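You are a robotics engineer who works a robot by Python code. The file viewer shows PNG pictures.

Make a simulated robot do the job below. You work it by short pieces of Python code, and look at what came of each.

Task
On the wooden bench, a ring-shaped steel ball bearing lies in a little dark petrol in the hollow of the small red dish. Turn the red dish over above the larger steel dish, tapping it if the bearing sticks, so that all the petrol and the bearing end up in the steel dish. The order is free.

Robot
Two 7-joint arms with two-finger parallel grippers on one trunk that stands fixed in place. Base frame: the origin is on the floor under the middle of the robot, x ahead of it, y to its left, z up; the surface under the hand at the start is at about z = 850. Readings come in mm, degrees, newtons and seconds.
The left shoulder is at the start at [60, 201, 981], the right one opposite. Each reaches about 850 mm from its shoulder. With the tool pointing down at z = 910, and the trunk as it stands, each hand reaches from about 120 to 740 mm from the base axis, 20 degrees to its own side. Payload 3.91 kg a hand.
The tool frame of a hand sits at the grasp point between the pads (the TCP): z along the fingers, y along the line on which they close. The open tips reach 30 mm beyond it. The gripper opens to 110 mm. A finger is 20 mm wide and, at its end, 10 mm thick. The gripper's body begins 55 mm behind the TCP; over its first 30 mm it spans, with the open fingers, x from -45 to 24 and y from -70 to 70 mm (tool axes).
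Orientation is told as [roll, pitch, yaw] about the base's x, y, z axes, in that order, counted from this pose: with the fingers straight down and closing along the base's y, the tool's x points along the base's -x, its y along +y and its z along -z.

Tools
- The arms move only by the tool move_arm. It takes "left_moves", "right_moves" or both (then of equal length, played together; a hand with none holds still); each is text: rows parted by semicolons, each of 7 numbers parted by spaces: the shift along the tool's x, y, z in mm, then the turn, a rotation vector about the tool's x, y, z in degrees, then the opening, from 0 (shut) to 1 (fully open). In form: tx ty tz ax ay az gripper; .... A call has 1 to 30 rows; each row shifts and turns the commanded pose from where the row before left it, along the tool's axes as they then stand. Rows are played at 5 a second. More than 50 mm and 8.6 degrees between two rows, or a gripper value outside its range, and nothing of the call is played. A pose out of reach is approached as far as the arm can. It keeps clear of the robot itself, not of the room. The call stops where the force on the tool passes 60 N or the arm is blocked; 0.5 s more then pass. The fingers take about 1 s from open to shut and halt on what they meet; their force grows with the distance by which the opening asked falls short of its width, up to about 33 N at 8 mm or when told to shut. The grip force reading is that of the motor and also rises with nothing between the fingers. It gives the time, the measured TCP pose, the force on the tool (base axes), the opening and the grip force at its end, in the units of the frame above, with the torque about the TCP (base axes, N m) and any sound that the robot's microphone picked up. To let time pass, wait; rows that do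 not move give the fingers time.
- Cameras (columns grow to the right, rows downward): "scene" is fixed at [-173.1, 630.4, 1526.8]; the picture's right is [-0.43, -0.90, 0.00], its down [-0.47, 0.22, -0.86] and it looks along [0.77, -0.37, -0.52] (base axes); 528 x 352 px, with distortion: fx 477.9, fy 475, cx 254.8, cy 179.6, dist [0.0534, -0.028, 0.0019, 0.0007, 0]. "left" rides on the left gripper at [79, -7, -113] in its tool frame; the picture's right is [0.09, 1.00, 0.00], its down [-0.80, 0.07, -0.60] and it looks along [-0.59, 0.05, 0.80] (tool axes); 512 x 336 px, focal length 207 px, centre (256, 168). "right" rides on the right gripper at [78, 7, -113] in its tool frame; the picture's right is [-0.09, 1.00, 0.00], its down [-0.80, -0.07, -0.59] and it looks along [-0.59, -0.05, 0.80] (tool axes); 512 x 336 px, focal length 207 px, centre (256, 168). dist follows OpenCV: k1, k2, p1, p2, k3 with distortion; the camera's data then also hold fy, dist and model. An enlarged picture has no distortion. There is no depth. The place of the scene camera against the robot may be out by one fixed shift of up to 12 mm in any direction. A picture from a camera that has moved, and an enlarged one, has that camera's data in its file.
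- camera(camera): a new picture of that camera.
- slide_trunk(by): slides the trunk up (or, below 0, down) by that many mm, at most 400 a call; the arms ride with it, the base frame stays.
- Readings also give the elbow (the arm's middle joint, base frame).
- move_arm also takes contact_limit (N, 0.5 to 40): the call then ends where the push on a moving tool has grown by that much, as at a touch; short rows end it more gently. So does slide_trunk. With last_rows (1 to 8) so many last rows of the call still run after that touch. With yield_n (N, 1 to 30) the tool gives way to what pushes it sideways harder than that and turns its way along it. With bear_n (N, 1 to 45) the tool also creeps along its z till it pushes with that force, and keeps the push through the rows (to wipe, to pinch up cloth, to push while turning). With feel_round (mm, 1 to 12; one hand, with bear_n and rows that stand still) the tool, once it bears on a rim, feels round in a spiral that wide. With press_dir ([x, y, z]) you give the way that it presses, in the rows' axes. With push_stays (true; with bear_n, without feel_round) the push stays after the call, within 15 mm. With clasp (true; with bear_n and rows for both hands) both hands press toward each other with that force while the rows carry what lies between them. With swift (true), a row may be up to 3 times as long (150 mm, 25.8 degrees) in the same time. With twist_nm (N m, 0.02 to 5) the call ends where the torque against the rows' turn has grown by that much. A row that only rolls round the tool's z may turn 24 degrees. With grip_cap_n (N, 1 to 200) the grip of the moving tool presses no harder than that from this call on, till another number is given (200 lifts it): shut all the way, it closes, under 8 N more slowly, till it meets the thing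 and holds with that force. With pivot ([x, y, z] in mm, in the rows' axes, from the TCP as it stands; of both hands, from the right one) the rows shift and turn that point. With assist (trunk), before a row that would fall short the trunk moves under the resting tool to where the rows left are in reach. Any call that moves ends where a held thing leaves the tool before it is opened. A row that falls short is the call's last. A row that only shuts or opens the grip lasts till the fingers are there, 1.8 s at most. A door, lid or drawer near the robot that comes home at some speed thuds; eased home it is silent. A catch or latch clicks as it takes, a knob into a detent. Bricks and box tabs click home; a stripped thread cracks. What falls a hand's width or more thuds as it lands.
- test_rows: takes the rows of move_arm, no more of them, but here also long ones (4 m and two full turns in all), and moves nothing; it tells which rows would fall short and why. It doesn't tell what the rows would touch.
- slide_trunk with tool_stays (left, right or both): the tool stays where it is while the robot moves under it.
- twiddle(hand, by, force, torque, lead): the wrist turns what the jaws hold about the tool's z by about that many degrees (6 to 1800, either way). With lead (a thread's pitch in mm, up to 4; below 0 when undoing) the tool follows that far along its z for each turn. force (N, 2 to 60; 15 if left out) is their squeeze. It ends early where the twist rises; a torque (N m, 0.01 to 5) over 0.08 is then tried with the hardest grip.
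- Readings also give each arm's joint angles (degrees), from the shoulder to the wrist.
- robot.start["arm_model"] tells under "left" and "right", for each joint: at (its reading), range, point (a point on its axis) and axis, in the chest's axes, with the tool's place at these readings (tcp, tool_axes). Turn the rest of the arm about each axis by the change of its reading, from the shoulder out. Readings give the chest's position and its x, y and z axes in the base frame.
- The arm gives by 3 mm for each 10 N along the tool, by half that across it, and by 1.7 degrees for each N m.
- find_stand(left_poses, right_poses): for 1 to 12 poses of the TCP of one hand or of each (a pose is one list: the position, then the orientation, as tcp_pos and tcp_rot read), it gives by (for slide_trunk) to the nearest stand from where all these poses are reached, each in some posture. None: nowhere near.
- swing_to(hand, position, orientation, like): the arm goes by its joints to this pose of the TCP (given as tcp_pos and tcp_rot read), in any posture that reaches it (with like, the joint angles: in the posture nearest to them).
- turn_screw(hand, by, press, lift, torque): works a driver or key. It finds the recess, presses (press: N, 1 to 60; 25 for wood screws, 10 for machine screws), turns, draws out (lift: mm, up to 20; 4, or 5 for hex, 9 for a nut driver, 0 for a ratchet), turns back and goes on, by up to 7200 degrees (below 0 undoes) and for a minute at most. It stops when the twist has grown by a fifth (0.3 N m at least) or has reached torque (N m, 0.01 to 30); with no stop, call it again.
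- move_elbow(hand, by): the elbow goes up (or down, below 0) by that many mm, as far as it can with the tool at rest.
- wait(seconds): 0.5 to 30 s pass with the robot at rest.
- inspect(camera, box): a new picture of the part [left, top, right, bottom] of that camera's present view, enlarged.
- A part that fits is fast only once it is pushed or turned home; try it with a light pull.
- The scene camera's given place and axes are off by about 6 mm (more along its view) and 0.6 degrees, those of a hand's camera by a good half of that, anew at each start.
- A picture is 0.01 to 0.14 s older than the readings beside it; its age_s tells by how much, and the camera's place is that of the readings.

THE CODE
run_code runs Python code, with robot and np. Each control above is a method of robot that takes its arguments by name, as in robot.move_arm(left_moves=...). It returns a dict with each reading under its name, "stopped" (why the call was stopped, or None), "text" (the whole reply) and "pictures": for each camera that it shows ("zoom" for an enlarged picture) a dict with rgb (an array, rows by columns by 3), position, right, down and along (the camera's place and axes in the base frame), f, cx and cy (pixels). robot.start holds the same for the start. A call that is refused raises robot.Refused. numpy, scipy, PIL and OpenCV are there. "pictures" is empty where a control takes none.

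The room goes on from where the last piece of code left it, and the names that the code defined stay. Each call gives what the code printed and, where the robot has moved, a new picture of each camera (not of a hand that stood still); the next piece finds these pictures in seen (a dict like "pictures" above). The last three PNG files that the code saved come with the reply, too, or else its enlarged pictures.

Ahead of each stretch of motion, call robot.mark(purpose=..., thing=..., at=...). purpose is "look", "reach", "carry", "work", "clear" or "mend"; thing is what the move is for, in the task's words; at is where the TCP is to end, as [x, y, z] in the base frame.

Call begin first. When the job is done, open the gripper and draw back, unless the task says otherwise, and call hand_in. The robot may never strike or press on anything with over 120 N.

Request:
begin()

```text
The code runs in /workdir/runs/start0.
time_s: 0.0
left_tcp_pos: [351.2, 449.8, 1201.1]
left_tcp_rot: [-0.1, 0.1, 0.1]
left_wrist_force: [0.2, 0.0, -0.2]
left_wrist_torque: [-0.04, 0.0, 0.01]
left_gripper_width: 109.9
left_grasp_force: 0.0
left_joint angles: [14.4, 4.8, -2.7, 56.8, -20.3, 111.0, -25.6]
left_elbow: [88.8, 323.5, 1294.2]
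right_tcp_pos: [377.8, 5.5, 1219.4]
right_tcp_rot: [-0.1, 0.1, 0.0]
right_wrist_force: [0.1, -0.5, -0.6]
right_wrist_torque: [0.0, 0.06, 0.02]
right_gripper_width: 110.0
right_grasp_force: 0.0
right_joint angles: [-52.1, 28.3, -8.7, 52.8, -11.0, 112.9, 40.9]
right_elbow: [156.2, -184.5, 1304.2]
trunk travel left (down, up): [-425.0, 165.0]
chest position: [0.9, 1.8, 980.5]
chest axes: [[1.0, 0.0, -0.0013], [0.0, 1.0, -0.001], [0.0013, 0.001, 1.0]]
at 0 s; pictures: scene, right, left
```

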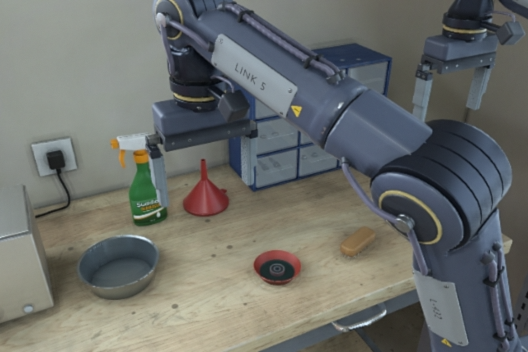

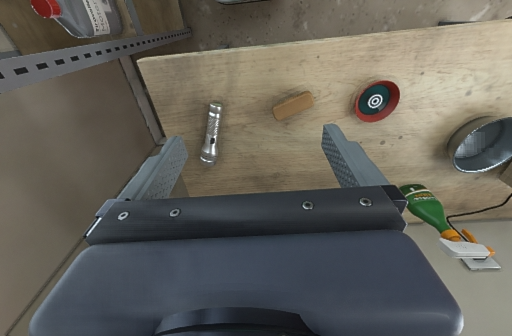

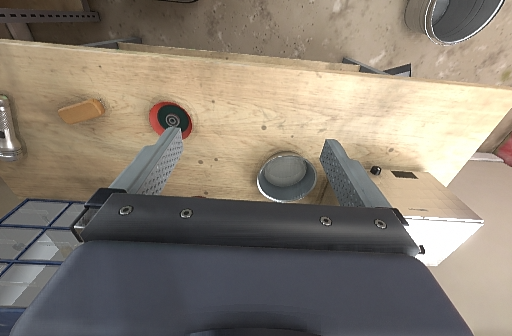

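```python
import json
print(robot.start.keys())
for k,v in robot.start['pictures'].items():
    print(k, {a:b for a,b in v.items() if a!='rgb'})
print(robot.start['arm_model'])
from PIL import Image
z1=robot.inspect(camera='scene', box=[232,230,322,300])
z2=robot.inspect(camera='scene', box=[60,215,180,310])
for n,z in (('a',z1),('b',z2)):
    p=z['pictures']['zoom']
    print({a:b for a,b in p.items() if a!='rgb'}, p['rgb'].shape)
    Image.fromarray(p['rgb']).save(n+'.png')
```

```text
dict_keys(['stopped', 'text', 'time_s', 'left_tcp_pos', 'left_tcp_rot', 'left_wrist_force', 'left_wrist_torque', 'left_gripper_width', 'left_grasp_force', 'left_joint angles', 'left_elbow', 'right_tcp_pos', 'right_tcp_rot', 'right_wrist_force', 'right_wrist_torque', 'right_gripper_width', 'right_grasp_force', 'right_joint angles', 'right_elbow', 'trunk travel left (down, up)', 'chest position', 'chest axes', 'pictures', 'arm_model'])
scene {'position': array([-173.1,  630.4, 1526.8]), 'right': array([-0.4278, -0.9039,  0.    ]), 'down': array([-0.4676,  0.2213, -0.8558]), 'along': array([ 0.7735, -0.3661, -0.5173]), 'f': 477.9, 'cx': 254.8, 'cy': 179.6, 'fy': 475.0, 'dist': array([ 0.0534, -0.028 ,  0.0019,  0.0007,  0.    ]), 'model': 'radial', 'age_s': 0.08}
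right {'position': array([ 299.3,   12.2, 1332. ]), 'right': array([0.089 , 0.9961, 0.001 ]), 'down': array([ 0.8016, -0.0722,  0.5936]), 'along': array([ 0.5913, -0.052 , -0.8047]), 'f': 206.8, 'cx': 256.0, 'cy': 168.0, 'age_s': 0.027}
left {'position': array([ 272.8,  444.2, 1315.1]), 'right': array([-0.0884,  0.9961, -0.0018]), 'down': array([0.8007, 0.0722, 0.5948]), 'along': array([ 0.5926,  0.0511, -0.8038]), 'f': 206.8, 'cx': 256.0, 'cy': 168.0, 'age_s': 0.046}
{'left': {'at': [14.36, 4.76, -2.66, 56.83, -20.32, 111.05, -25.6], 'range': [[-129.0, 129.0], [-84.0, 118.0], [-147.0, 147.0], [2.0, 152.0], [-164.0, 164.0], [-115.0, 115.0], [-172.0, 172.0]], 'point': [[58.9, 145.4, -150.7], [58.7, 200.4, 0.5], [66.7, 236.9, 94.8], [85.5, 322.1, 314.7], [169.5, 362.4, 350.7], [347.9, 447.9, 427.3], [348.0, 447.9, 357.3]], 'axis': [[-0.0012, 0.342, 0.9397], [-0.2476, 0.9103, -0.3316], [-0.0792, -0.3601, -0.9296], [-0.2922, 0.8999, -0.3238], [-0.8411, -0.4029, -0.3609], [-0.4321, 0.9018, 0.0002], [-0.0016, -0.001, 1.0]], 'slides': [False, False, False, False, False, False, False], 'tcp': [348.2, 448.0, 222.3], 'tool_axes': [[-1.0, 0.0001, -0.0016], [0.0001, 1.0, 0.001], [0.0016, 0.001, -1.0]]}, 'right': {'at': [-52.12, 28.35, -8.74, 52.77, -10.97, 112.89, 40.89], 'range': [[-129.0, 129.0], [-84.0, 118.0], [-147.0, 147.0], [2.0, 152.0], [-164.0, 164.0], [-115.0, 115.0], [-172.0, 172.0]], 'point': [[58.9, -147.1, -151.0], [58.7, -202.4, 0.1], [88.2, -197.4, 97.0], [156.8, -185.7, 323.1], [226.4, -125.6, 362.1], [374.2, 2.1, 444.9], [374.2, 2.2, 374.9]], 'axis': [[0.0012, 0.3438, -0.939], [-0.7896, 0.5765, 0.2101], [0.2903, 0.0493, 0.9557], [-0.6982, 0.6938, 0.1763], [0.6967, 0.6019, 0.3904], [-0.6541, 0.7564, 0.0011], [0.0005, 0.0019, -1.0]], 'slides': [False, False, False, False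, False, False, False], 'tcp': [374.3, 2.4, 239.9], 'tool_axes': [[-1.0, 0.0007, -0.0005], [0.0007, 1.0, 0.0019], [0.0005, 0.0019, -1.0]]}}
{'position': array([-173.1,  630.4, 1526.8]), 'right': array([-0.4278, -0.9039,  0.    ]), 'down': array([-0.4676,  0.2213, -0.8558]), 'along': array([ 0.7735, -0.3661, -0.5173]), 'f': 2418.7, 'cx': 151.9, 'cy': -256.0, 'age_s': 0.08} (354, 528, 3)
{'position': array([-173.1,  630.4, 1526.8]), 'right': array([-0.4278, -0.9039,  0.    ]), 'down': array([-0.4676,  0.2213, -0.8558]), 'along': array([ 0.7735, -0.3661, -0.5173]), 'f': 1779.0, 'cx': 762.2, 'cy': -131.1, 'age_s': 0.08} (354, 528, 3)
at 0 s; pictures: a.png, b.png
```

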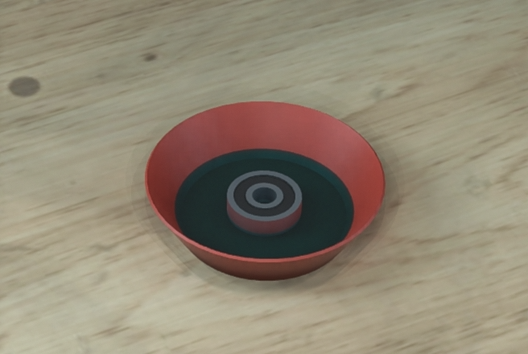

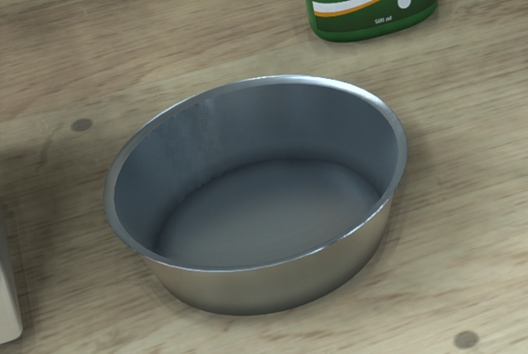

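```python
Z={}
Z['sr']=z1['pictures']['zoom']; Z['ss']=z2['pictures']['zoom']
Z['lr']=robot.inspect(camera='left', box=[130,90,214,150])['pictures']['zoom']
Z['ls']=robot.inspect(camera='left', box=[240,140,336,212])['pictures']['zoom']
Z['rr']=robot.inspect(camera='right', box=[335,72,419,132])['pictures']['zoom']
for n in ('lr','ls','rr'):
    p=Z[n]
    print({a:b for a,b in p.items() if a!='rgb'}, p['rgb'].shape)
    Image.fromarray(p['rgb']).save(n+'.png')
```

```text
{'position': array([ 272.8,  444.2, 1315.1]), 'right': array([-0.0884,  0.9961, -0.0018]), 'down': array([0.8007, 0.0722, 0.5948]), 'along': array([ 0.5926,  0.0511, -0.8038]), 'f': 1158.3, 'cx': 726.4, 'cy': 436.8, 'age_s': 0.046} (336, 512, 3)
{'position': array([ 272.8,  444.2, 1315.1]), 'right': array([-0.0884,  0.9961, -0.0018]), 'down': array([0.8007, 0.0722, 0.5948]), 'along': array([ 0.5926,  0.0511, -0.8038]), 'f': 965.2, 'cx': 106.7, 'cy': 130.7, 'age_s': 0.046} (336, 512, 3)
{'position': array([ 299.3,   12.2, 1332. ]), 'right': array([0.089 , 0.9961, 0.001 ]), 'down': array([ 0.8016, -0.0722,  0.5936]), 'along': array([ 0.5913, -0.052 , -0.8047]), 'f': 1158.3, 'cx': -421.6, 'cy': 537.6, 'age_s': 0.027} (336, 512, 3)
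at 0 s; pictures: lr.png, ls.png, rr.png
```

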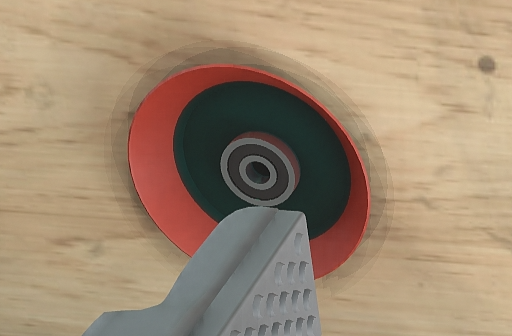

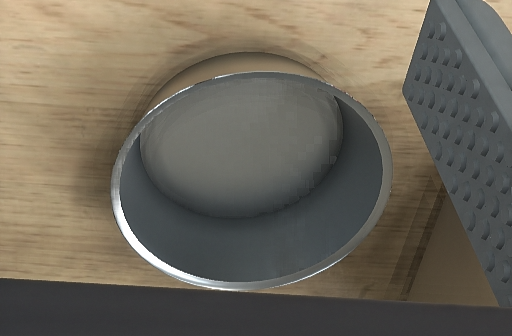

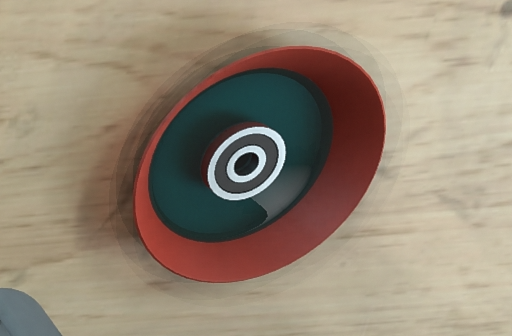

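```python
import cv2
from scipy.optimize import least_squares
def ray(p,u,v):
    d=p['along']+p['right']*(u-p['cx'])/p['f']+p['down']*(v-p['cy'])/p['f']
    return d/np.linalg.norm(d)
def onz(p,u,v,z):
    d=ray(p,u,v); return p['position']+d*(z-p['position'][2])/d[2]
def proj(p,X):
    X=np.atleast_2d(X)-p['position']
    w=X@p['along']
    return np.stack([p['cx']+p['f']*(X@p['right'])/w, p['cy']+p['f']*(X@p['down'])/w],1)
def tri(obs):
    A=np.zeros((3,3));b=np.zeros(3)
    for p,u,v in obs:
        d=ray(p,u,v);M=np.eye(3)-np.outer(d,d);A+=M;b+=M@p['position']
    X=np.linalg.solve(A,b)
    return X,[np.round(proj(p,X)[0]-[u,v],1) for p,u,v in obs]
print('bearing top',tri([(Z['sr'],264.5,195),(Z['lr'],257.5,172),(Z['rr'],246.5,163.5)]))
print('bearing top hands',tri([(Z['lr'],257.5,172),(Z['rr'],246.5,163.5)]))
def redcont(p):
    im=p['rgb'].astype(float)
    m=((im[...,0]-im[...,1])>0.33*im[...,0]).astype(np.uint8)
    m=cv2.morphologyEx(m,cv2.MORPH_CLOSE,np.ones((3,3),np.uint8))
    cs,_=cv2.findContours(m,cv2.RETR_EXTERNAL,cv2.CHAIN_APPROX_NONE)
    c=max(cs,key=lambda c:len(c))[:,0,:]
    return c
def fitc(P):
    A=np.c_[2*P[:,0],2*P[:,1],np.ones(len(P))]
    s=np.linalg.lstsq(A,(P[:,:2]**2).sum(1),rcond=None)[0]
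    r=np.sqrt(s[2]+s[0]**2+s[1]**2)
    return s[:2],r,np.std(np.linalg.norm(P[:,:2]-s[:2],axis=1))
rim={}
c=redcont(Z['sr']); rim['sr']=c[c[:,1]<215]
c=redcont(Z['rr']); rim['rr']=cv2.convexHull(c)[:,0,:]
c=redcont(Z['lr']); rim['lr']=cv2.convexHull(c)[:,0,:]
for z in (865,870,875,880,885):
    for k in rim:
        P=np.array([onz(Z[k],u,v,z) for u,v in rim[k]])
        print(z,k,[np.round(x,1) for x in fitc(P)])
srim={'ss':[(104,204),(113,166),(150,123),(200,94),(250,78),(290,75),(340,82),(385,103),(406,135),(408,157),(396,191),(360,225),(300,256),(240,269),(190,269),(140,254),(113,229)],
 'ls':[(111,190),(120,153),(150,113),(200,82),(250,71),(300,75),(350,96),(383,130),(393,170),(384,208),(350,250),(300,279),(240,291),(180,281),(135,252),(116,220)]}
for z in (880,890,900,910,920):
    for k in srim:
        P=np.array([onz(Z[k],u,v,z) for u,v in srim[k]])
        print(z,k,[np.round(x,1) for x in fitc(P)])
```

```text
bearing top (array([482.60447626, 269.03399158, 863.28846442]), [array([ 0.9, -4.9]), array([ 3.6, -9.7]), array([-1.7,  6.6])])
bearing top hands (array([482.04971258, 268.31980234, 866.51194251]), [array([-0.9, -7.9]), array([0.5, 8.1])])
865 sr [array([487.2, 267. ]), np.float64(48.7), np.float64(0.2)]
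865 rr [array([482.7, 272.6]), np.float64(48.5), np.float64(0.2)]
865 lr [array([490.6, 263.9]), np.float64(49.2), np.float64(0.2)]
870 sr [array([482.2, 269.8]), np.float64(48.4), np.float64(0.2)]
870 rr [array([480.8, 269.8]), np.float64(48.0), np.float64(0.2)]
870 lr [array([488.2, 265.9]), np.float64(48.6), np.float64(0.2)]
875 sr [array([477.2, 272.5]), np.float64(48.0), np.float64(0.2)]
875 rr [array([478.8, 267. ]), np.float64(47.5), np.float64(0.2)]
875 lr [array([485.8, 267.9]), np.float64(48.1), np.float64(0.2)]
880 sr [array([472.2, 275.3]), np.float64(47.6), np.float64(0.2)]
880 rr [array([476.8, 264.3]), np.float64(47.0), np.float64(0.2)]
880 lr [array([483.3, 269.9]), np.float64(47.5), np.float64(0.2)]
885 sr [array([467.2, 278. ]), np.float64(47.2), np.float64(0.2)]
885 rr [array([474.9, 261.5]), np.float64(46.5), np.float64(0.2)]
885 lr [array([480.9, 271.9]), np.float64(47.0), np.float64(0.2)]
880 ss [array([626.7, 558.6]), np.float64(81.0), np.float64(0.7)]
880 ls [array([629.4, 559.7]), np.float64(82.7), np.float64(0.8)]
890 ss [array([614.3, 559.7]), np.float64(79.8), np.float64(0.7)]
890 ls [array([621.2, 557. ]), np.float64(80.8), np.float64(0.8)]
900 ss [array([602. , 560.9]), np.float64(78.5), np.float64(0.7)]
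900 ls [array([613. , 554.4]), np.float64(78.9), np.float64(0.8)]
910 ss [array([589.6, 562. ]), np.float64(77.3), np.float64(0.7)]
910 ls [array([604.8, 551.7]), np.float64(77.0), np.float64(0.8)]
920 ss [array([577.2, 563.1]), np.float64(76.0), np.float64(0.7)]
920 ls [array([596.6, 549.1]), np.float64(75.1), np.float64(0.7)]
at 0 s; pictures: none, as the robot has not moved
```

```python
Z['s1']=robot.inspect(camera='scene', box=[0,110,264,352])['pictures']['zoom']
Z['s2']=robot.inspect(camera='scene', box=[180,130,450,352])['pictures']['zoom']
Z['l1']=robot.inspect(camera='left', box=[240,110,512,290])['pictures']['zoom']
for n in ('s1','s2','l1'):
    p=Z[n]
    print({a:b for a,b in p.items() if a in ('f','cx','cy')}, p['rgb'].shape)
    Image.fromarray(p['rgb']).resize((p['rgb'].shape[1]*2,p['rgb'].shape[0]*2),Image.LANCZOS).save(n+'.png')
```

```text
{'f': 699.4, 'cx': 394.6, 'cy': 102.3} (354, 528, 3)
{'f': 763.2, 'cx': 169.1, 'cy': 79.6} (354, 528, 3)
{'f': 386.1, 'cx': 34.1, 'cy': 108.3} (336, 512, 3)
at 0 s; pictures: s1.png, s2.png, l1.png
```

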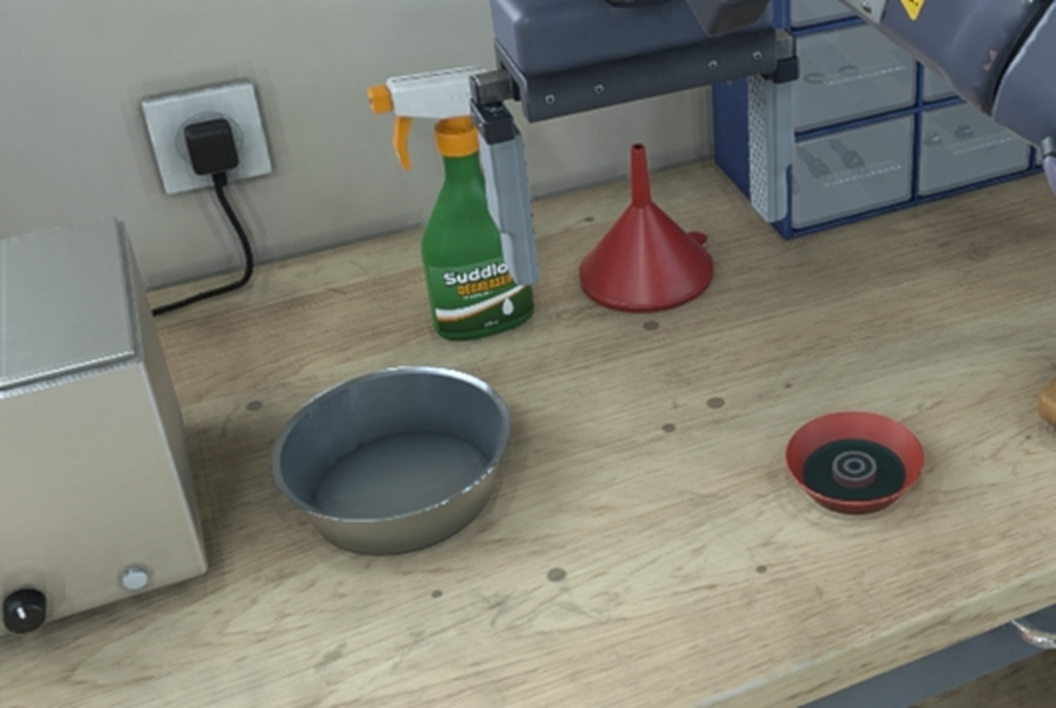

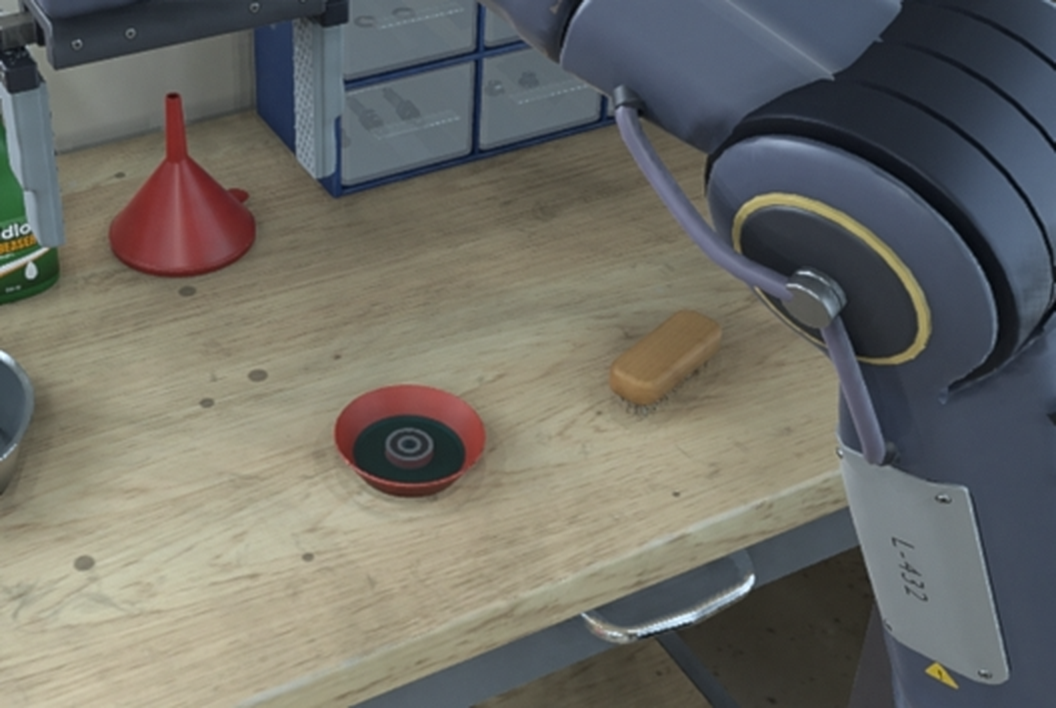

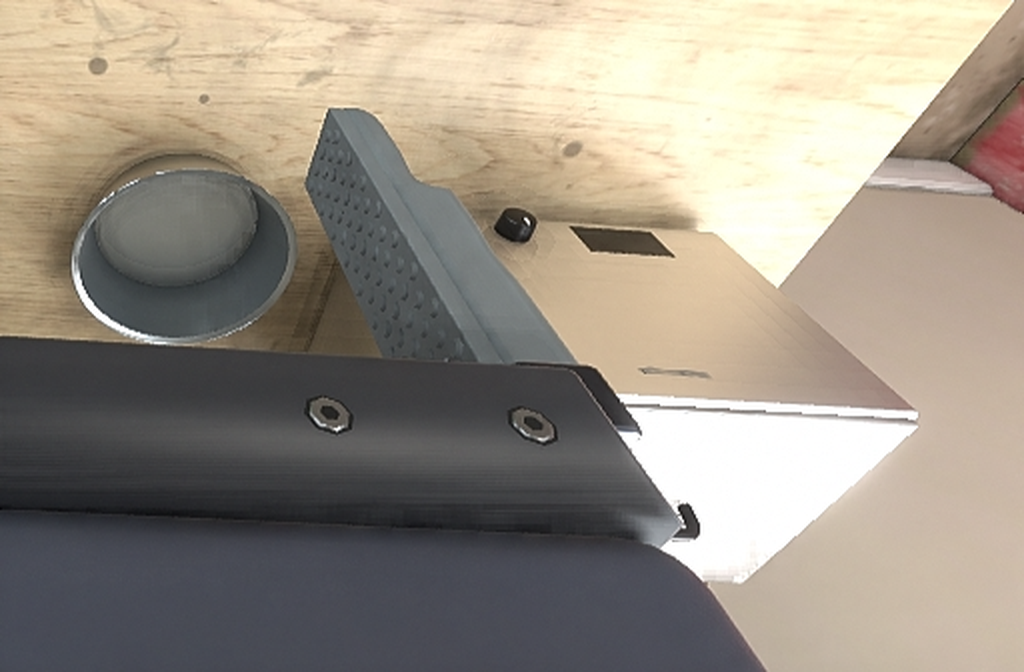

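```python
s1=Z['s1'];s2=Z['s2'];l1=Z['l1']
print('knot',tri([(s1,556/2,574/2),(l1,98/2,66/2)]))
print('knot2',tri([(s1,437/2,594/2),(l1,204/2,99/2)]))
for n,u,v in [('box corner',207,570),('box left',0,636),('bottle L',445,338),('bottle R',533,318),('funnel front',648,310),('funnel L',580,275),('funnel R',714,270),('cab',788,238),('wall',150,290),('wall2',712,160),('edge',800,685),('edge2',1050,570)]:
    print(n,np.round(onz(s1,u/2,v/2,850)))
for n,u,v in [('brush',640,415),('brush2',715,360),('edge',290,690),('edge2',840,470)]:
    print(n,np.round(onz(s2,u/2,v/2,850)))
c0=onz(s1,207/2,570/2,850)
for z in range(950,1100,15):
    print(z,np.round(onz(s1,143/2,362/2,z)),np.round(onz(s1,120/2,220/2,z)))
# petrol circle
pet={'sr':[(175,208),(182,182),(210,158),(260,149),(310,158),(343,182),(354,210)],
'rr':[(149,182),(163,136),(205,91),(262,68),(305,77),(332,120),(318,175),(270,222),(210,242),(165,225)],
'lr':[(174,143),(188,102),(245,81),(305,102),(343,150),(351,190),(333,227),(200,203)]}
for z in (852,856,860,864):
    for k in pet:
        P=np.array([onz(Z[k],u,v,z) for u,v in pet[k]])
        print(z,k,[np.round(x,1) for x in fitc(P)])
# outer bottom in scene
P=np.array([onz(Z['sr'],u,v,850) for u,v in [(200,259),(225,274),(265,280),(305,274),(331,259)]]);print(fitc(P))
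P=np.array([onz(Z['ss'],u,v,850) for u,v in [(165,287),(195,308),(240,315),(300,305),(350,278),(378,245)]]);print(fitc(P))
P=np.array([onz(Z['ls'],u,v,850) for u,v in [(150,100),(175,74),(210,58),(250,52),(290,59),(325,78)]]);print(fitc(P))
```

```text
knot (array([499.64907897, 483.85319603, 833.4313286 ]), [array([0.1, 0. ]), array([0.1, 0.1])])
knot2 (array([518.22292879, 560.03057787, 831.85082421]), [array([-0.4, -0.2]), array([-0.3, -0.3])])
box corner [585. 692. 850.]
box left [581. 814. 850.]
bottle L [770. 492. 850.]
bottle R [766. 420. 850.]
funnel front [736. 330. 850.]
funnel L [810. 365. 850.]
funnel R [768. 257. 850.]
cab [787. 177. 850.]
wall [944. 702. 850.]
wall2 [948. 184. 850.]
edge [335. 383. 850.]
edge2 [349. 195. 850.]
brush [452. 110. 850.]
brush2 [478.  29. 850.]
edge [345. 414. 850.]
edge2 [353.  25. 850.]
950 [690. 702. 950.] [892. 706. 950.]
965 [668. 700. 965.] [865. 704. 965.]
980 [645. 698. 980.] [837. 702. 980.]
995 [623. 697. 995.] [809. 700. 995.]
1010 [ 601.  695. 1010.] [ 782.  698. 1010.]
1025 [ 578.  693. 1025.] [ 754.  696. 1025.]
1040 [ 556.  691. 1040.] [ 726.  694. 1040.]
1055 [ 533.  689. 1055.] [ 698.  692. 1055.]
1070 [ 511.  687. 1070.] [ 671.  690. 1070.]
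1085 [ 488.  685. 1085.] [ 643.  688. 1085.]
852 sr [array([484.7, 268.3]), np.float64(36.7), np.float64(0.3)]
852 rr [array([481.9, 271.8]), np.float64(35.9), np.float64(0.3)]
852 lr [array([489.4, 265.4]), np.float64(36.5), np.float64(0.4)]
856 sr [array([480.8, 270.4]), np.float64(36.5), np.float64(0.3)]
856 rr [array([480.4, 269.6]), np.float64(35.6), np.float64(0.3)]
856 lr [array([487.5, 266.9]), np.float64(36.2), np.float64(0.4)]
860 sr [array([476.9, 272.6]), np.float64(36.3), np.float64(0.3)]
860 rr [array([478.9, 267.5]), np.float64(35.3), np.float64(0.3)]
860 lr [array([485.6, 268.5]), np.float64(35.9), np.float64(0.4)]
864 sr [array([473. , 274.7]), np.float64(36.1), np.float64(0.3)]
864 rr [array([477.4, 265.3]), np.float64(35.0), np.float64(0.3)]
864 lr [array([483.8, 270. ]), np.float64(35.6), np.float64(0.4)]
(array([479.70431201, 271.30791503]), np.float64(34.44789700441796), np.float64(0.22619268281890392))
(array([605.47890807, 561.34186837]), np.float64(61.98008637067718), np.float64(0.20429002921913156))
(array([617.20831303, 555.38999488]), np.float64(64.22302972259969), np.float64(0.3196753496279055))
at 0 s; pictures: none, as the robot has not moved
```

```python
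from scipy.spatial.transform import Rotation as Rot, Slerp
R0=np.diag([-1.,1,-1])
def rpy2R(rpy): return Rot.from_euler('xyz',rpy,degrees=True).as_matrix()@R0
def R2rpy(R): return Rot.from_matrix(R@R0.T).as_euler('xyz',degrees=True)
def rv(axis,deg): 
    axis=np.array(axis,float); return Rot.from_rotvec(axis/np.linalg.norm(axis)*np.radians(deg)).as_matrix()
AM=robot.start['arm_model']['left']
chest_p=np.array(robot.start['chest position']); chest_R=np.array(robot.start['chest axes']).T
def fk(q,pts=False,cp=None):
    cp=chest_p if cp is None else cp
    R=np.eye(3);t=np.zeros(3);P=[]
    for i in range(7):
        p=np.array(AM['point'][i]);P.append(cp+chest_R@(R@p+t))
        Ri=rv(AM['axis'][i],q[i]-AM['at'][i]);ti=p-Ri@p
        t=R@ti+t;R=R@Ri
    pos=cp+chest_R@(R@np.array(AM['tcp'])+t);Rt=chest_R@R@np.array(AM['tool_axes']).T
    return (pos,Rt,np.array(P)) if pts else (pos,Rt)
q0=np.array(robot.start['left_joint angles'])
print(fk(q0,True))
def rows_from(poses,p,R,grips):
    out=[]
    for (pn,Rn),g in zip(poses,grips):
        d=R.T@(pn-p);w=Rot.from_matrix(R.T@Rn).as_rotvec(degrees=True)
        out.append(' '.join('%.3f'%x for x in list(d)+list(w))+' %.3f'%g);p,R=pn,Rn
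    return '; '.join(out)
def toolR(e,psi):  # camera side below
    return rv([0,0,1],psi)@rv([0,1,0],-(90-e))@R0
cur_p=np.array(robot.start['left_tcp_pos']);cur_R=rpy2R(robot.start['left_tcp_rot'])
RC=np.array([481.,268.,875.]);SC=np.array([612.,557.,897.]);RR=47.7
def plan(e,psi_g,psi_p,phi,Ts,lipz,s=14):
    Rg=toolR(e,psi_g);off=np.array([0,0,30-s]) # dish centre in tool
    pg=RC-Rg@off
    poses=[(pg-Rg[:,2]*90,Rg),(pg,Rg)]
    Rp=toolR(e,psi_p)
    pd=np.array([np.cos(np.radians(psi_p-phi)),np.sin(np.radians(psi_p-phi)),0]);ax=np.cross([0,0,1],pd)
    poses.append((pg+[0,0,70],Rg))
    for T,lz in zip(Ts,lipz):
        Q=rv(ax,T);lip=np.array([SC[0],SC[1],lz]);c=lip-Q@pd*RR
        poses.append((c-Q@Rp@off,Q@Rp))
    return poses
for psi_p,phi in ((-10,45),(10,45),(-20,30)):
    poses=plan(40,0,psi_p,phi,[0,30,60,90,110,130,150],[945,935,920,915,920,930,950])
    r=robot.test_rows(left_moves=rows_from(poses,cur_p,cur_R,[1]*len(poses)))
    print(psi_p,phi,r['text'])
```

```text
(array([ 349.5846364 ,  450.43511748, 1201.68670311]), array([[-1.00000145e+00, -1.01570902e-03,  5.71798606e-04],
       [-1.01854060e-03,  1.00000048e+00,  1.20837528e-04],
       [-5.72021237e-04,  1.20095911e-04, -1.00000295e+00]]), array([[  59.60409   ,  147.0493    ,  829.57803   ],
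       [  59.60066878,  202.20049547,  980.72329165],
       [  67.79017652,  238.81459394, 1074.96291113],
       [  87.03204578,  324.28076576, 1294.72167901],
       [ 171.05217056,  364.71984531, 1330.51854092],
       [ 349.49530042,  450.51537702, 1406.68718756],
       [ 349.5234045 ,  450.45382227, 1336.68705469]]))
-10 45 every row is in reach
10 45 left hand would fall short: row 8, 9, 10 (row 8: joint 4 at its end (1 is at the shoulder); short by 5.0 mm and 3.0 degrees; no clear posture reaches the last pose from here; it does with the tool turned by [8.0, 11.0, -27.0] degrees about the base axes; with assist the robot looks for a place from which the rows are in reach)
-20 30 every row is in reach
at 0 s; pictures: scene
```

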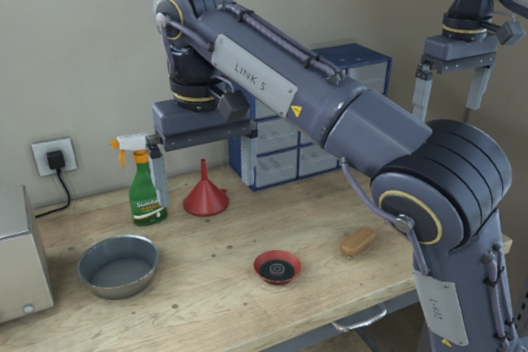

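```python
lo=np.array([r[0] for r in AM['range']]);hi=np.array([r[1] for r in AM['range']])
def ik(p,R,qs,w=0.02):
    def f(q):
        pp,RR_=fk(q)
        return np.r_[pp-p,Rot.from_matrix(RR_@R.T).as_rotvec(degrees=True)*4,w*(q-qs)]
    s=least_squares(f,np.clip(qs,lo+.1,hi-.1),bounds=(lo,hi));return s.x,np.linalg.norm(s.fun[:6])
def interp(p,R,pn,Rn,n):
    sl=Slerp([0,1],Rot.from_matrix([R,Rn]))
    return [(p+(pn-p)*t,sl(t).as_matrix()) for t in np.linspace(0,1,n+1)[1:]]
def simulate(poses,p,R,q,n=5):
    for pn,Rn in poses:
        for pp,RR_ in interp(p,R,pn,Rn,n): q,err=ik(pp,RR_,q)
        _,_,P=fk(q,True)
        print('tcp',np.round(pn),'q',np.round(q),'err %.1f'%err,'wrist',np.round(P[5]),'elbow',np.round(P[3]),'cam',np.round(pn+Rn@[79,-7,-113]))
        p,R=pn,Rn
    return q
for e,psi_p,phi in ((40,-10,45),(40,-20,30),(40,-25,45),(40,-30,35)):
    print(e,psi_p,phi)
    poses=plan(e,0,psi_p,phi,[0,30,60,90,110,130,150],[945,935,920,915,920,930,950])
    simulate(poses,cur_p,cur_R,q0)
```

```text
40 -10 45
tcp [400. 268. 943.] q [ 40.  -6.  29. 141.  15.  -9. -35.] err 0.1 wrist [ 243.  268. 1075.] elbow [  33.  297. 1304.] cam [262. 261. 955.]
tcp [469. 268. 885.] q [ 35.  18.  26. 132.  25. -24. -51.] err 0.0 wrist [ 312.  268. 1017.] elbow [ 146.  369. 1262.] cam [331. 261. 897.]
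tcp [469. 268. 955.] q [ 23.   5.  18. 129.  59. -11. -78.] err 0.0 wrist [ 312.  268. 1087.] elbow [  85.  328. 1293.] cam [331. 261. 967.]
tcp [573. 598. 955.] q [ 47.  36.   3.  59.  36.  48. -80.] err 0.0 wrist [ 418.  626. 1087.] elbow [ 195.  432. 1188.] cam [436. 615. 967.]
tcp [580. 588. 972.] q [ 24.  33. -17.  60.   7.  43. -63.] err 0.0 wrist [ 472.  549. 1142.] elbow [ 228.  370. 1221.] cam [ 454.  590. 1029.]
tcp [594. 568. 974.] q [  2.  41. -39.  60. -19.  44. -46.] err 0.0 wrist [ 537.  456. 1136.] elbow [ 281.  296. 1218.] cam [ 490.  538. 1060.]
tcp [611. 544. 971.] q [-10.  56. -54.  57. -36.  52. -37.] err 0.0 wrist [ 595.  372. 1082.] elbow [ 337.  222. 1173.] cam [ 534.  475. 1064.]
tcp [622. 528. 969.] q [-12.  67. -61.  54. -44.  58. -35.] err 0.0 wrist [ 623.  332. 1029.] elbow [ 365.  186. 1125.] cam [ 563.  435. 1052.]
tcp [630. 516. 967.] q [-12.  78. -68.  50. -51.  64. -36.] err 0.0 wrist [638. 311. 967.] elbow [ 383.  164. 1071.] cam [ 586.  401. 1029.]
tcp [636. 508. 969.] q [-10.  86. -74.  49. -59.  68. -37.] err 0.0 wrist [638. 311. 911.] elbow [ 392.  155. 1021.] cam [ 601.  379. 1005.]
40 -20 30
tcp [400. 268. 943.] q [ 40.  -6.  29. 141.  15.  -9. -35.] err 0.1 wrist [ 243.  268. 1075.] elbow [  33.  297. 1304.] cam [262. 261. 955.]
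tcp [469. 268. 885.] q [ 35.  18.  26. 132.  25. -24. -51.] err 0.0 wrist [ 312.  268. 1017.] elbow [ 146.  369. 1262.] cam [331. 261. 897.]
tcp [469. 268. 955.] q [ 23.   5.  18. 129.  59. -11. -78.] err 0.0 wrist [ 312.  268. 1087.] elbow [  85.  328. 1293.] cam [331. 261. 967.]
tcp [570. 598. 955.] q [ 48.  40.   4.  51.  35.  60. -85.] err 0.0 wrist [ 422.  652. 1087.] elbow [ 204.  444. 1168.] cam [438. 638. 967.]
tcp [578. 588. 973.] q [ 28.  38. -14.  48.   9.  59. -70.] err 0.0 wrist [ 485.  577. 1155.] elbow [ 242.  386. 1198.] cam [ 461.  612. 1041.]
tcp [594. 569. 976.] q [ 10.  45. -30.  43. -15.  65. -58.] err 0.0 wrist [ 564.  483. 1159.] elbow [ 296.  325. 1188.] cam [ 507.  557. 1082.]
tcp [614. 545. 973.] q [  2.  60. -42.  33. -31.  76. -54.] err 0.0 wrist [ 639.  394. 1109.] elbow [ 353.  269. 1134.] cam [ 564.  488. 1089.]
tcp [626. 530. 971.] q [  2.  72. -49.  22. -39.  85. -57.] err 0.0 wrist [ 676.  349. 1054.] elbow [ 381.  249. 1074.] cam [ 602.  443. 1076.]
tcp [636. 518. 968.] q [  8.  84. -57.   5. -47.  95. -65.] err 0.0 wrist [697. 324. 988.] elbow [393. 256. 996.] cam [ 633.  406. 1049.]
tcp [643. 510. 970.] q [ 11.  91. -66.   2. -56.  96. -71.] err 3.4 wrist [697. 318. 925.] elbow [392. 259. 955.] cam [ 654.  381. 1017.]
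40 -25 45
tcp [400. 268. 943.] q [ 40.  -6.  29. 141.  15.  -9. -35.] err 0.1 wrist [ 243.  268. 1075.] elbow [  33.  297. 1304.] cam [262. 261. 955.]
tcp [469. 268. 885.] q [ 35.  18.  26. 132.  25. -24. -51.] err 0.0 wrist [ 312.  268. 1017.] elbow [ 146.  369. 1262.] cam [331. 261. 897.]
tcp [469. 268. 955.] q [ 23.   5.  18. 129.  59. -11. -78.] err 0.0 wrist [ 312.  268. 1087.] elbow [  85.  328. 1293.] cam [331. 261. 967.]
tcp [585. 607. 955.] q [ 48.  47.   3.  37.  34.  70. -84.] err 0.0 wrist [ 442.  673. 1087.] elbow [ 227.  453. 1134.] cam [457. 659. 967.]
tcp [589. 595. 972.] q [ 31.  37. -10.  51.  14.  53. -82.] err 0.0 wrist [ 474.  586. 1142.] elbow [ 234.  395. 1197.] cam [ 468.  629. 1029.]
tcp [597. 572. 974.] q [  7.  37. -32.  63. -13.  37. -67.] err 0.0 wrist [ 513.  479. 1136.] elbow [ 261.  318. 1226.] cam [ 489.  571. 1060.]
tcp [607. 544. 971.] q [-15.  52. -61.  71. -34.  31. -45.] err 0.0 wrist [ 548.  383. 1082.] elbow [ 318.  208. 1199.] cam [ 516.  498. 1064.]
tcp [614. 527. 969.] q [-21.  68. -75.  72. -42.  31. -34.] err 0.0 wrist [ 565.  337. 1029.] elbow [ 351.  138. 1139.] cam [ 533.  452. 1052.]
tcp [619. 513. 967.] q [-22.  84. -85.  72. -48.  34. -25.] err 0.0 wrist [574. 313. 967.] elbow [ 370.   95. 1060.] cam [ 546.  413. 1029.]
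tcp [622. 503. 969.] q [-20.  96. -94.  71. -55.  40. -20.] err 0.0 wrist [573. 313. 911.] elbow [376.  83. 985.] cam [ 556.  388. 1005.]
40 -30 35
tcp [400. 268. 943.] q [ 40.  -6.  29. 141.  15.  -9. -35.] err 0.1 wrist [ 243.  268. 1075.] elbow [  33.  297. 1304.] cam [262. 261. 955.]
tcp [469. 268. 885.] q [ 35.  18.  26. 132.  25. -24. -51.] err 0.0 wrist [ 312.  268. 1017.] elbow [ 146.  369. 1262.] cam [331. 261. 897.]
tcp [469. 268. 955.] q [ 23.   5.  18. 129.  59. -11. -78.] err 0.0 wrist [ 312.  268. 1087.] elbow [  85.  328. 1293.] cam [331. 261. 967.]
tcp [581. 606. 955.] q [ 48.  50.   3.  31.  34.  76. -86.] err 0.0 wrist [ 445.  685. 1087.] elbow [ 233.  458. 1117.] cam [459. 669. 967.]
tcp [587. 595. 973.] q [ 32.  41. -11.  42.  13.  63. -83.] err 0.0 wrist [ 486.  598. 1151.] elbow [ 247.  400. 1181.] cam [ 473.  639. 1038.]
tcp [597. 572. 975.] q [ 10.  41. -29.  53. -12.  52. -70.] err 0.0 wrist [ 537.  489. 1152.] elbow [ 276.  327. 1209.] cam [ 502.  576. 1075.]
tcp [610. 545. 973.] q [ -7.  52. -49.  58. -34.  50. -54.] err 0.0 wrist [ 584.  387. 1101.] elbow [ 322.  242. 1190.] cam [ 539.  498. 1081.]
tcp [618. 527. 971.] q [-13.  63. -59.  58. -44.  53. -46.] err 0.0 wrist [ 607.  337. 1047.] elbow [ 352.  191. 1150.] cam [ 562.  448. 1069.]
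tcp [625. 513. 968.] q [-15.  74. -67.  57. -52.  58. -41.] err 0.0 wrist [621. 309. 982.] elbow [ 374.  155. 1095.] cam [ 581.  406. 1043.]
tcp [629. 504. 970.] q [-14.  85. -74.  56. -60.  63. -39.] err 0.0 wrist [622. 305. 920.] elbow [ 387.  138. 1038.] cam [ 595.  378. 1014.]
at 0 s; pictures: none, as the robot has not moved
```

```python
Z['fa']=robot.inspect(camera='left', box=[140,115,200,160])['pictures']['zoom']
Z['fb']=robot.inspect(camera='left', box=[305,128,365,173])['pictures']['zoom']
def draw(p,pts,name,scale=2,col=(255,255,0)):
    im=cv2.resize(p['rgb'],None,fx=scale,fy=scale,interpolation=cv2.INTER_CUBIC).copy()
    for u,v in proj(p,np.array(pts)):
        cv2.circle(im,(int(round((u+.5)*scale)),int(round((v+.5)*scale))),2,col,-1)
    Image.fromarray(im).save(name)
pts=[cur_p+cur_R@np.array([x,y,z]) for x in (-10,10) for y in (-55,55) for z in (30,20,10,0)]
draw(Z['fa'],pts,'fa.png');draw(Z['fb'],pts,'fb.png')
print(cur_R.T@(Z['fa']['position']-cur_p))
```

```text
[  78.60850244   -5.66187769 -113.85326735]
at 0 s; pictures: fa.png, fb.png
```

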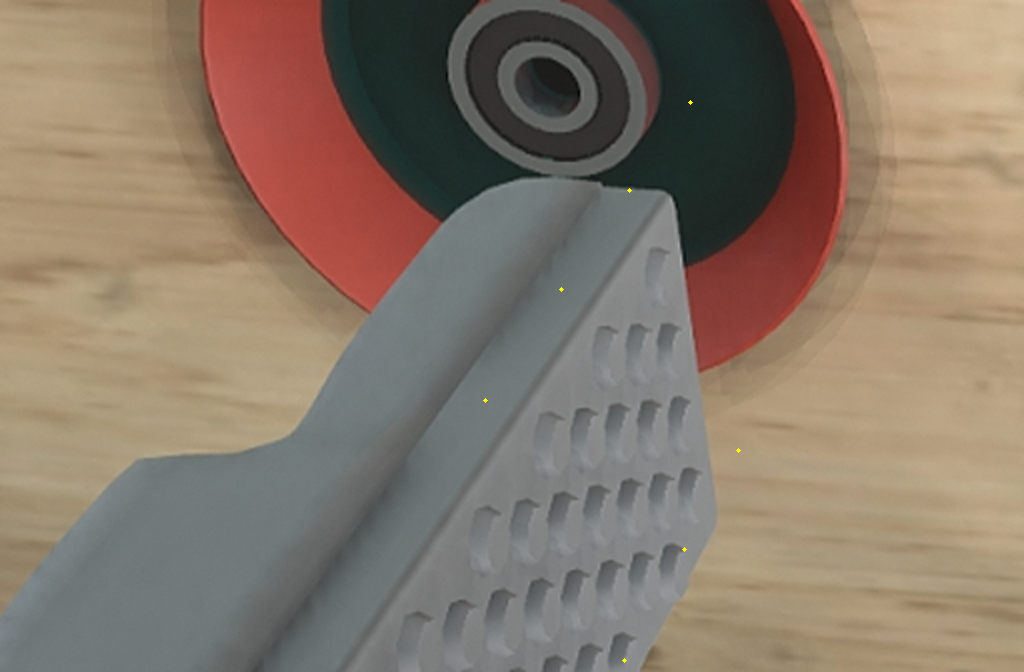

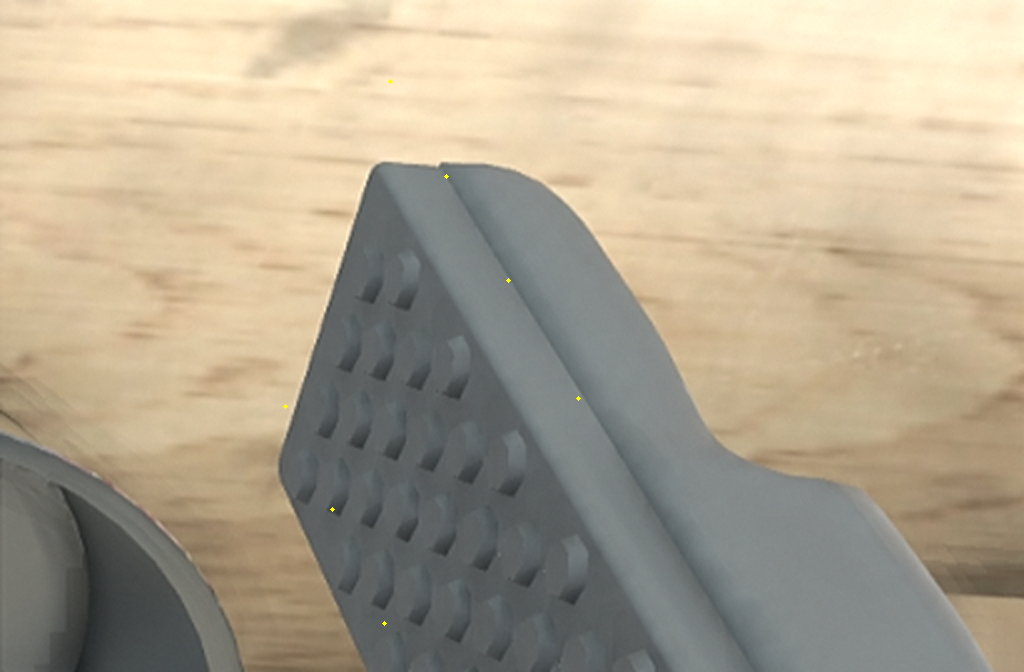

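```python
def toolray(p,u,v,tp,tR):
    return tR.T@(p['position']-tp), tR.T@ray(p,u,v)
for k,u,v,y in (('fa',670,188,-55),('fa',720,520,-55),('fb',376,160,55),('fb',277,470,55)):
    o,d=toolray(Z[k],u/2,v/2,cur_p,cur_R)
    print(k,np.round(o+d*(y-o[1])/d[1],1),np.round(o+d*(30-o[2])/d[2],1))
Z['ra']=robot.inspect(camera='right', box=[145,125,205,170])['pictures']['zoom']
Z['rb']=robot.inspect(camera='right', box=[305,115,365,160])['pictures']['zoom']
rp=np.array(robot.start['right_tcp_pos']);rR=rpy2R(robot.start['right_tcp_rot'])
pts=[rp+rR@np.array([x,y,z]) for x in (-10,10) for y in (-55,55) for z in (30,20,10,0)]
draw(Z['ra'],pts,'fa.png');draw(Z['rb'],pts,'fb.png')
print(rR.T@(Z['ra']['position']-rp))
```

```text
fa [  7.4 -55.   25.5] [  5.1 -56.6  30. ]
fa [-12.  -55.   25.9] [-14.6 -56.4  30. ]
fb [ 6.2 55.  28.4] [ 5.4 55.7 30. ]
fb [-13.2  55.   28.2] [-14.3  55.8  30. ]
[  78.69640441    6.50370525 -112.47434263]
at 0 s; pictures: fa.png, fb.png
```

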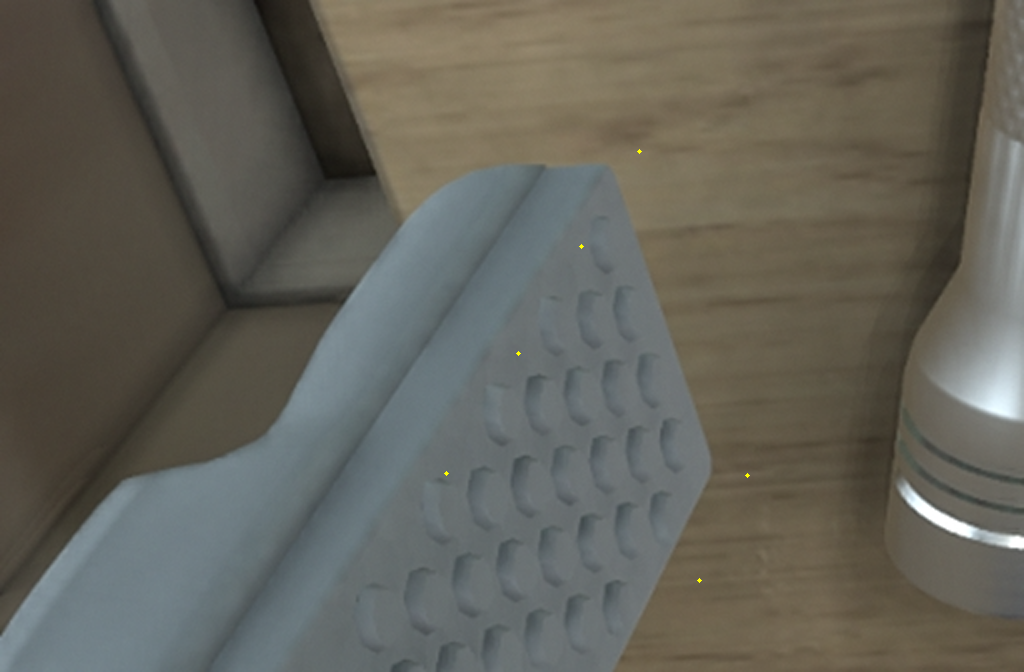

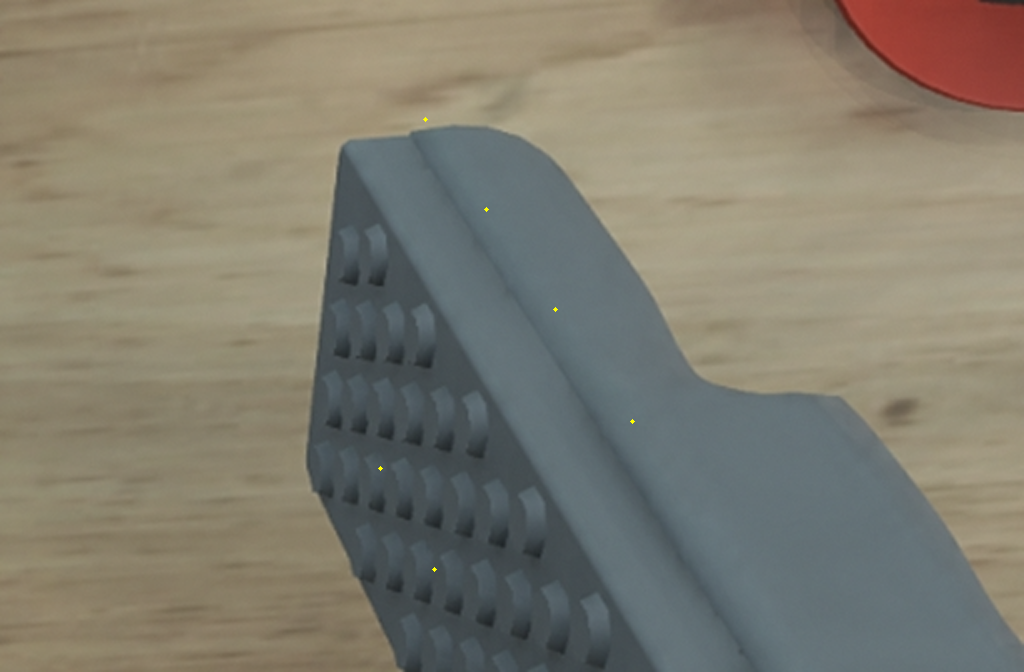

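```python
RC=np.array([480.,269.4,875.]);SC=np.array([609.,556.,897.])
E=40;PSI=-12
Rg=toolR(E,PSI);off=np.array([0,0,16.])
pg=RC-Rg@off
cmd_p,cmd_R=cur_p.copy(),cur_R.copy()
def ease(t): return t*t*(3-2*t)
def line(p,R,pn,Rn,n,ez=ease):
    sl=Slerp([0,1],Rot.from_matrix([R,Rn]))
    return [(p+(pn-p)*ez(t),sl(min(1,ez(t))).as_matrix()) for t in np.linspace(0,1,n+1)[1:]]
def steps(poses,p,R):
    o=[]
    for pn,Rn in poses:
        o.append((round(float(np.linalg.norm(pn-p)),1),round(float(np.degrees(Rot.from_matrix(R.T@Rn).magnitude())),1)));p,R=pn,Rn
    return o
def show(r):
    print({k:r[k] for k in r if k.startswith('left') or k in('stopped','time_s')})
    extra=[l for l in r['text'].split('\n') if not l.startswith(('left_','right_','chest','time_s'))]
    print(extra)
def go(poses,g,**kw):
    global cmd_p,cmd_R,last
    gr=g if hasattr(g,'__len__') else [g]*len(poses)
    r=robot.move_arm(left_moves=rows_from(poses,cmd_p,cmd_R,gr),**kw)
    last=r
    if r['stopped'] is None: cmd_p,cmd_R=poses[-1][0].copy(),poses[-1][1].copy()
    else: cmd_p,cmd_R=np.array(r['left_tcp_pos']),rpy2R(r['left_tcp_rot'])
    show(r);print('cmd',np.round(cmd_p,1),np.round(R2rpy(cmd_R),1))
    return r
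pre=pg-Rg[:,2]*85
path=line(cmd_p,cmd_R,pre,Rg,12)
print(steps(path,cmd_p,cmd_R))
t=robot.test_rows(left_moves=rows_from(path+[(pg,Rg)],cmd_p,cmd_R,[1]*13));print(t['text'])
if 'every row' in t['text']:
    robot.mark(purpose='reach',thing='small red dish',at=[float(x) for x in np.round(pg)])
    r=go(path,1)
```

```text
[(6.2, 1.0), (17.0, 2.8), (25.7, 4.2), (32.3, 5.3), (36.6, 6.0), (38.8, 6.4), (38.8, 6.4), (36.6, 6.0), (32.3, 5.3), (25.7, 4.2), (17.0, 2.8), (6.2, 1.0)]
every row is in reach
{'stopped': None, 'time_s': 3.7, 'left_tcp_pos': [403.2, 283.6, 939.7], 'left_tcp_rot': [0.0, -50.0, -12.4], 'left_wrist_force': [0.1, -0.8, 0.6], 'left_wrist_torque': [0.03, 0.03, 0.01], 'left_gripper_width': 109.9, 'left_grasp_force': 0.1, 'left_joint angles': [-49.8, -12.0, -65.6, 137.0, 43.5, 0.3, -84.9], 'left_elbow': [15.1, 364.0, 1272.1], "left joints allow a turn about the tool's z of": [290.0, -360.0]}
["left joints allow a turn about the tool's z of: [290.0, -360.0]", 'trunk travel left (down, up): [-425.0, 165.0]']
cmd [404.3 285.5 939.9] [ -0. -50. -12.]
at 4 s; pictures: scene, left
```

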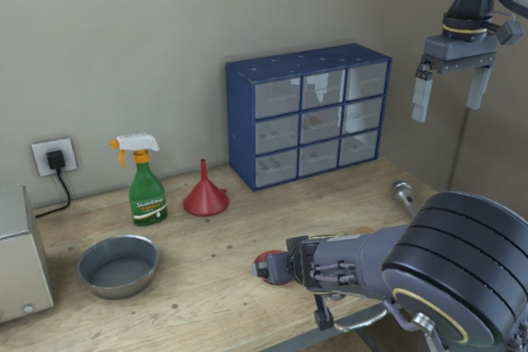

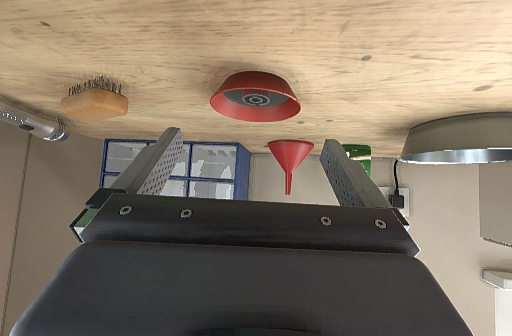

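```python
zz=robot.inspect(camera='left', box=[200,60,310,132]);Z['l2']=zz['pictures']['zoom']
Image.fromarray(Z['l2']['rgb']).resize((1024,672),Image.LANCZOS).save('a.png')
zz2=robot.inspect(camera='left', box=[385,95,512,180]);Z['l2s']=zz2['pictures']['zoom']
Image.fromarray(Z['l2s']['rgb']).resize((1024,672),Image.LANCZOS).save('b.png')
mp=np.array(last['left_tcp_pos']);mR=rpy2R(last['left_tcp_rot'])
print(mR.T@(Z['l2']['position']-mp),{a:b for a,b in Z['l2'].items() if a!='rgb'})
print(fk(np.array(last['left_joint angles']))[0])
print(zz['text'])
```

```text
[  76.81783957   -5.98482313 -113.32806985] {'position': array([268.9, 307. , 953.7]), 'right': array([ 0.1551,  0.9857, -0.0658]), 'down': array([0.0723, 0.055 , 0.9959]), 'along': array([ 0.9853, -0.1592, -0.0627]), 'f': 962.7, 'cx': 260.7, 'cy': 503.1, 'age_s': 0.023}
[401.91678932 284.63960827 940.63936278]
4.66 times; it has an f, cx and cy of its own
at 4 s; pictures: a.png, b.png
```

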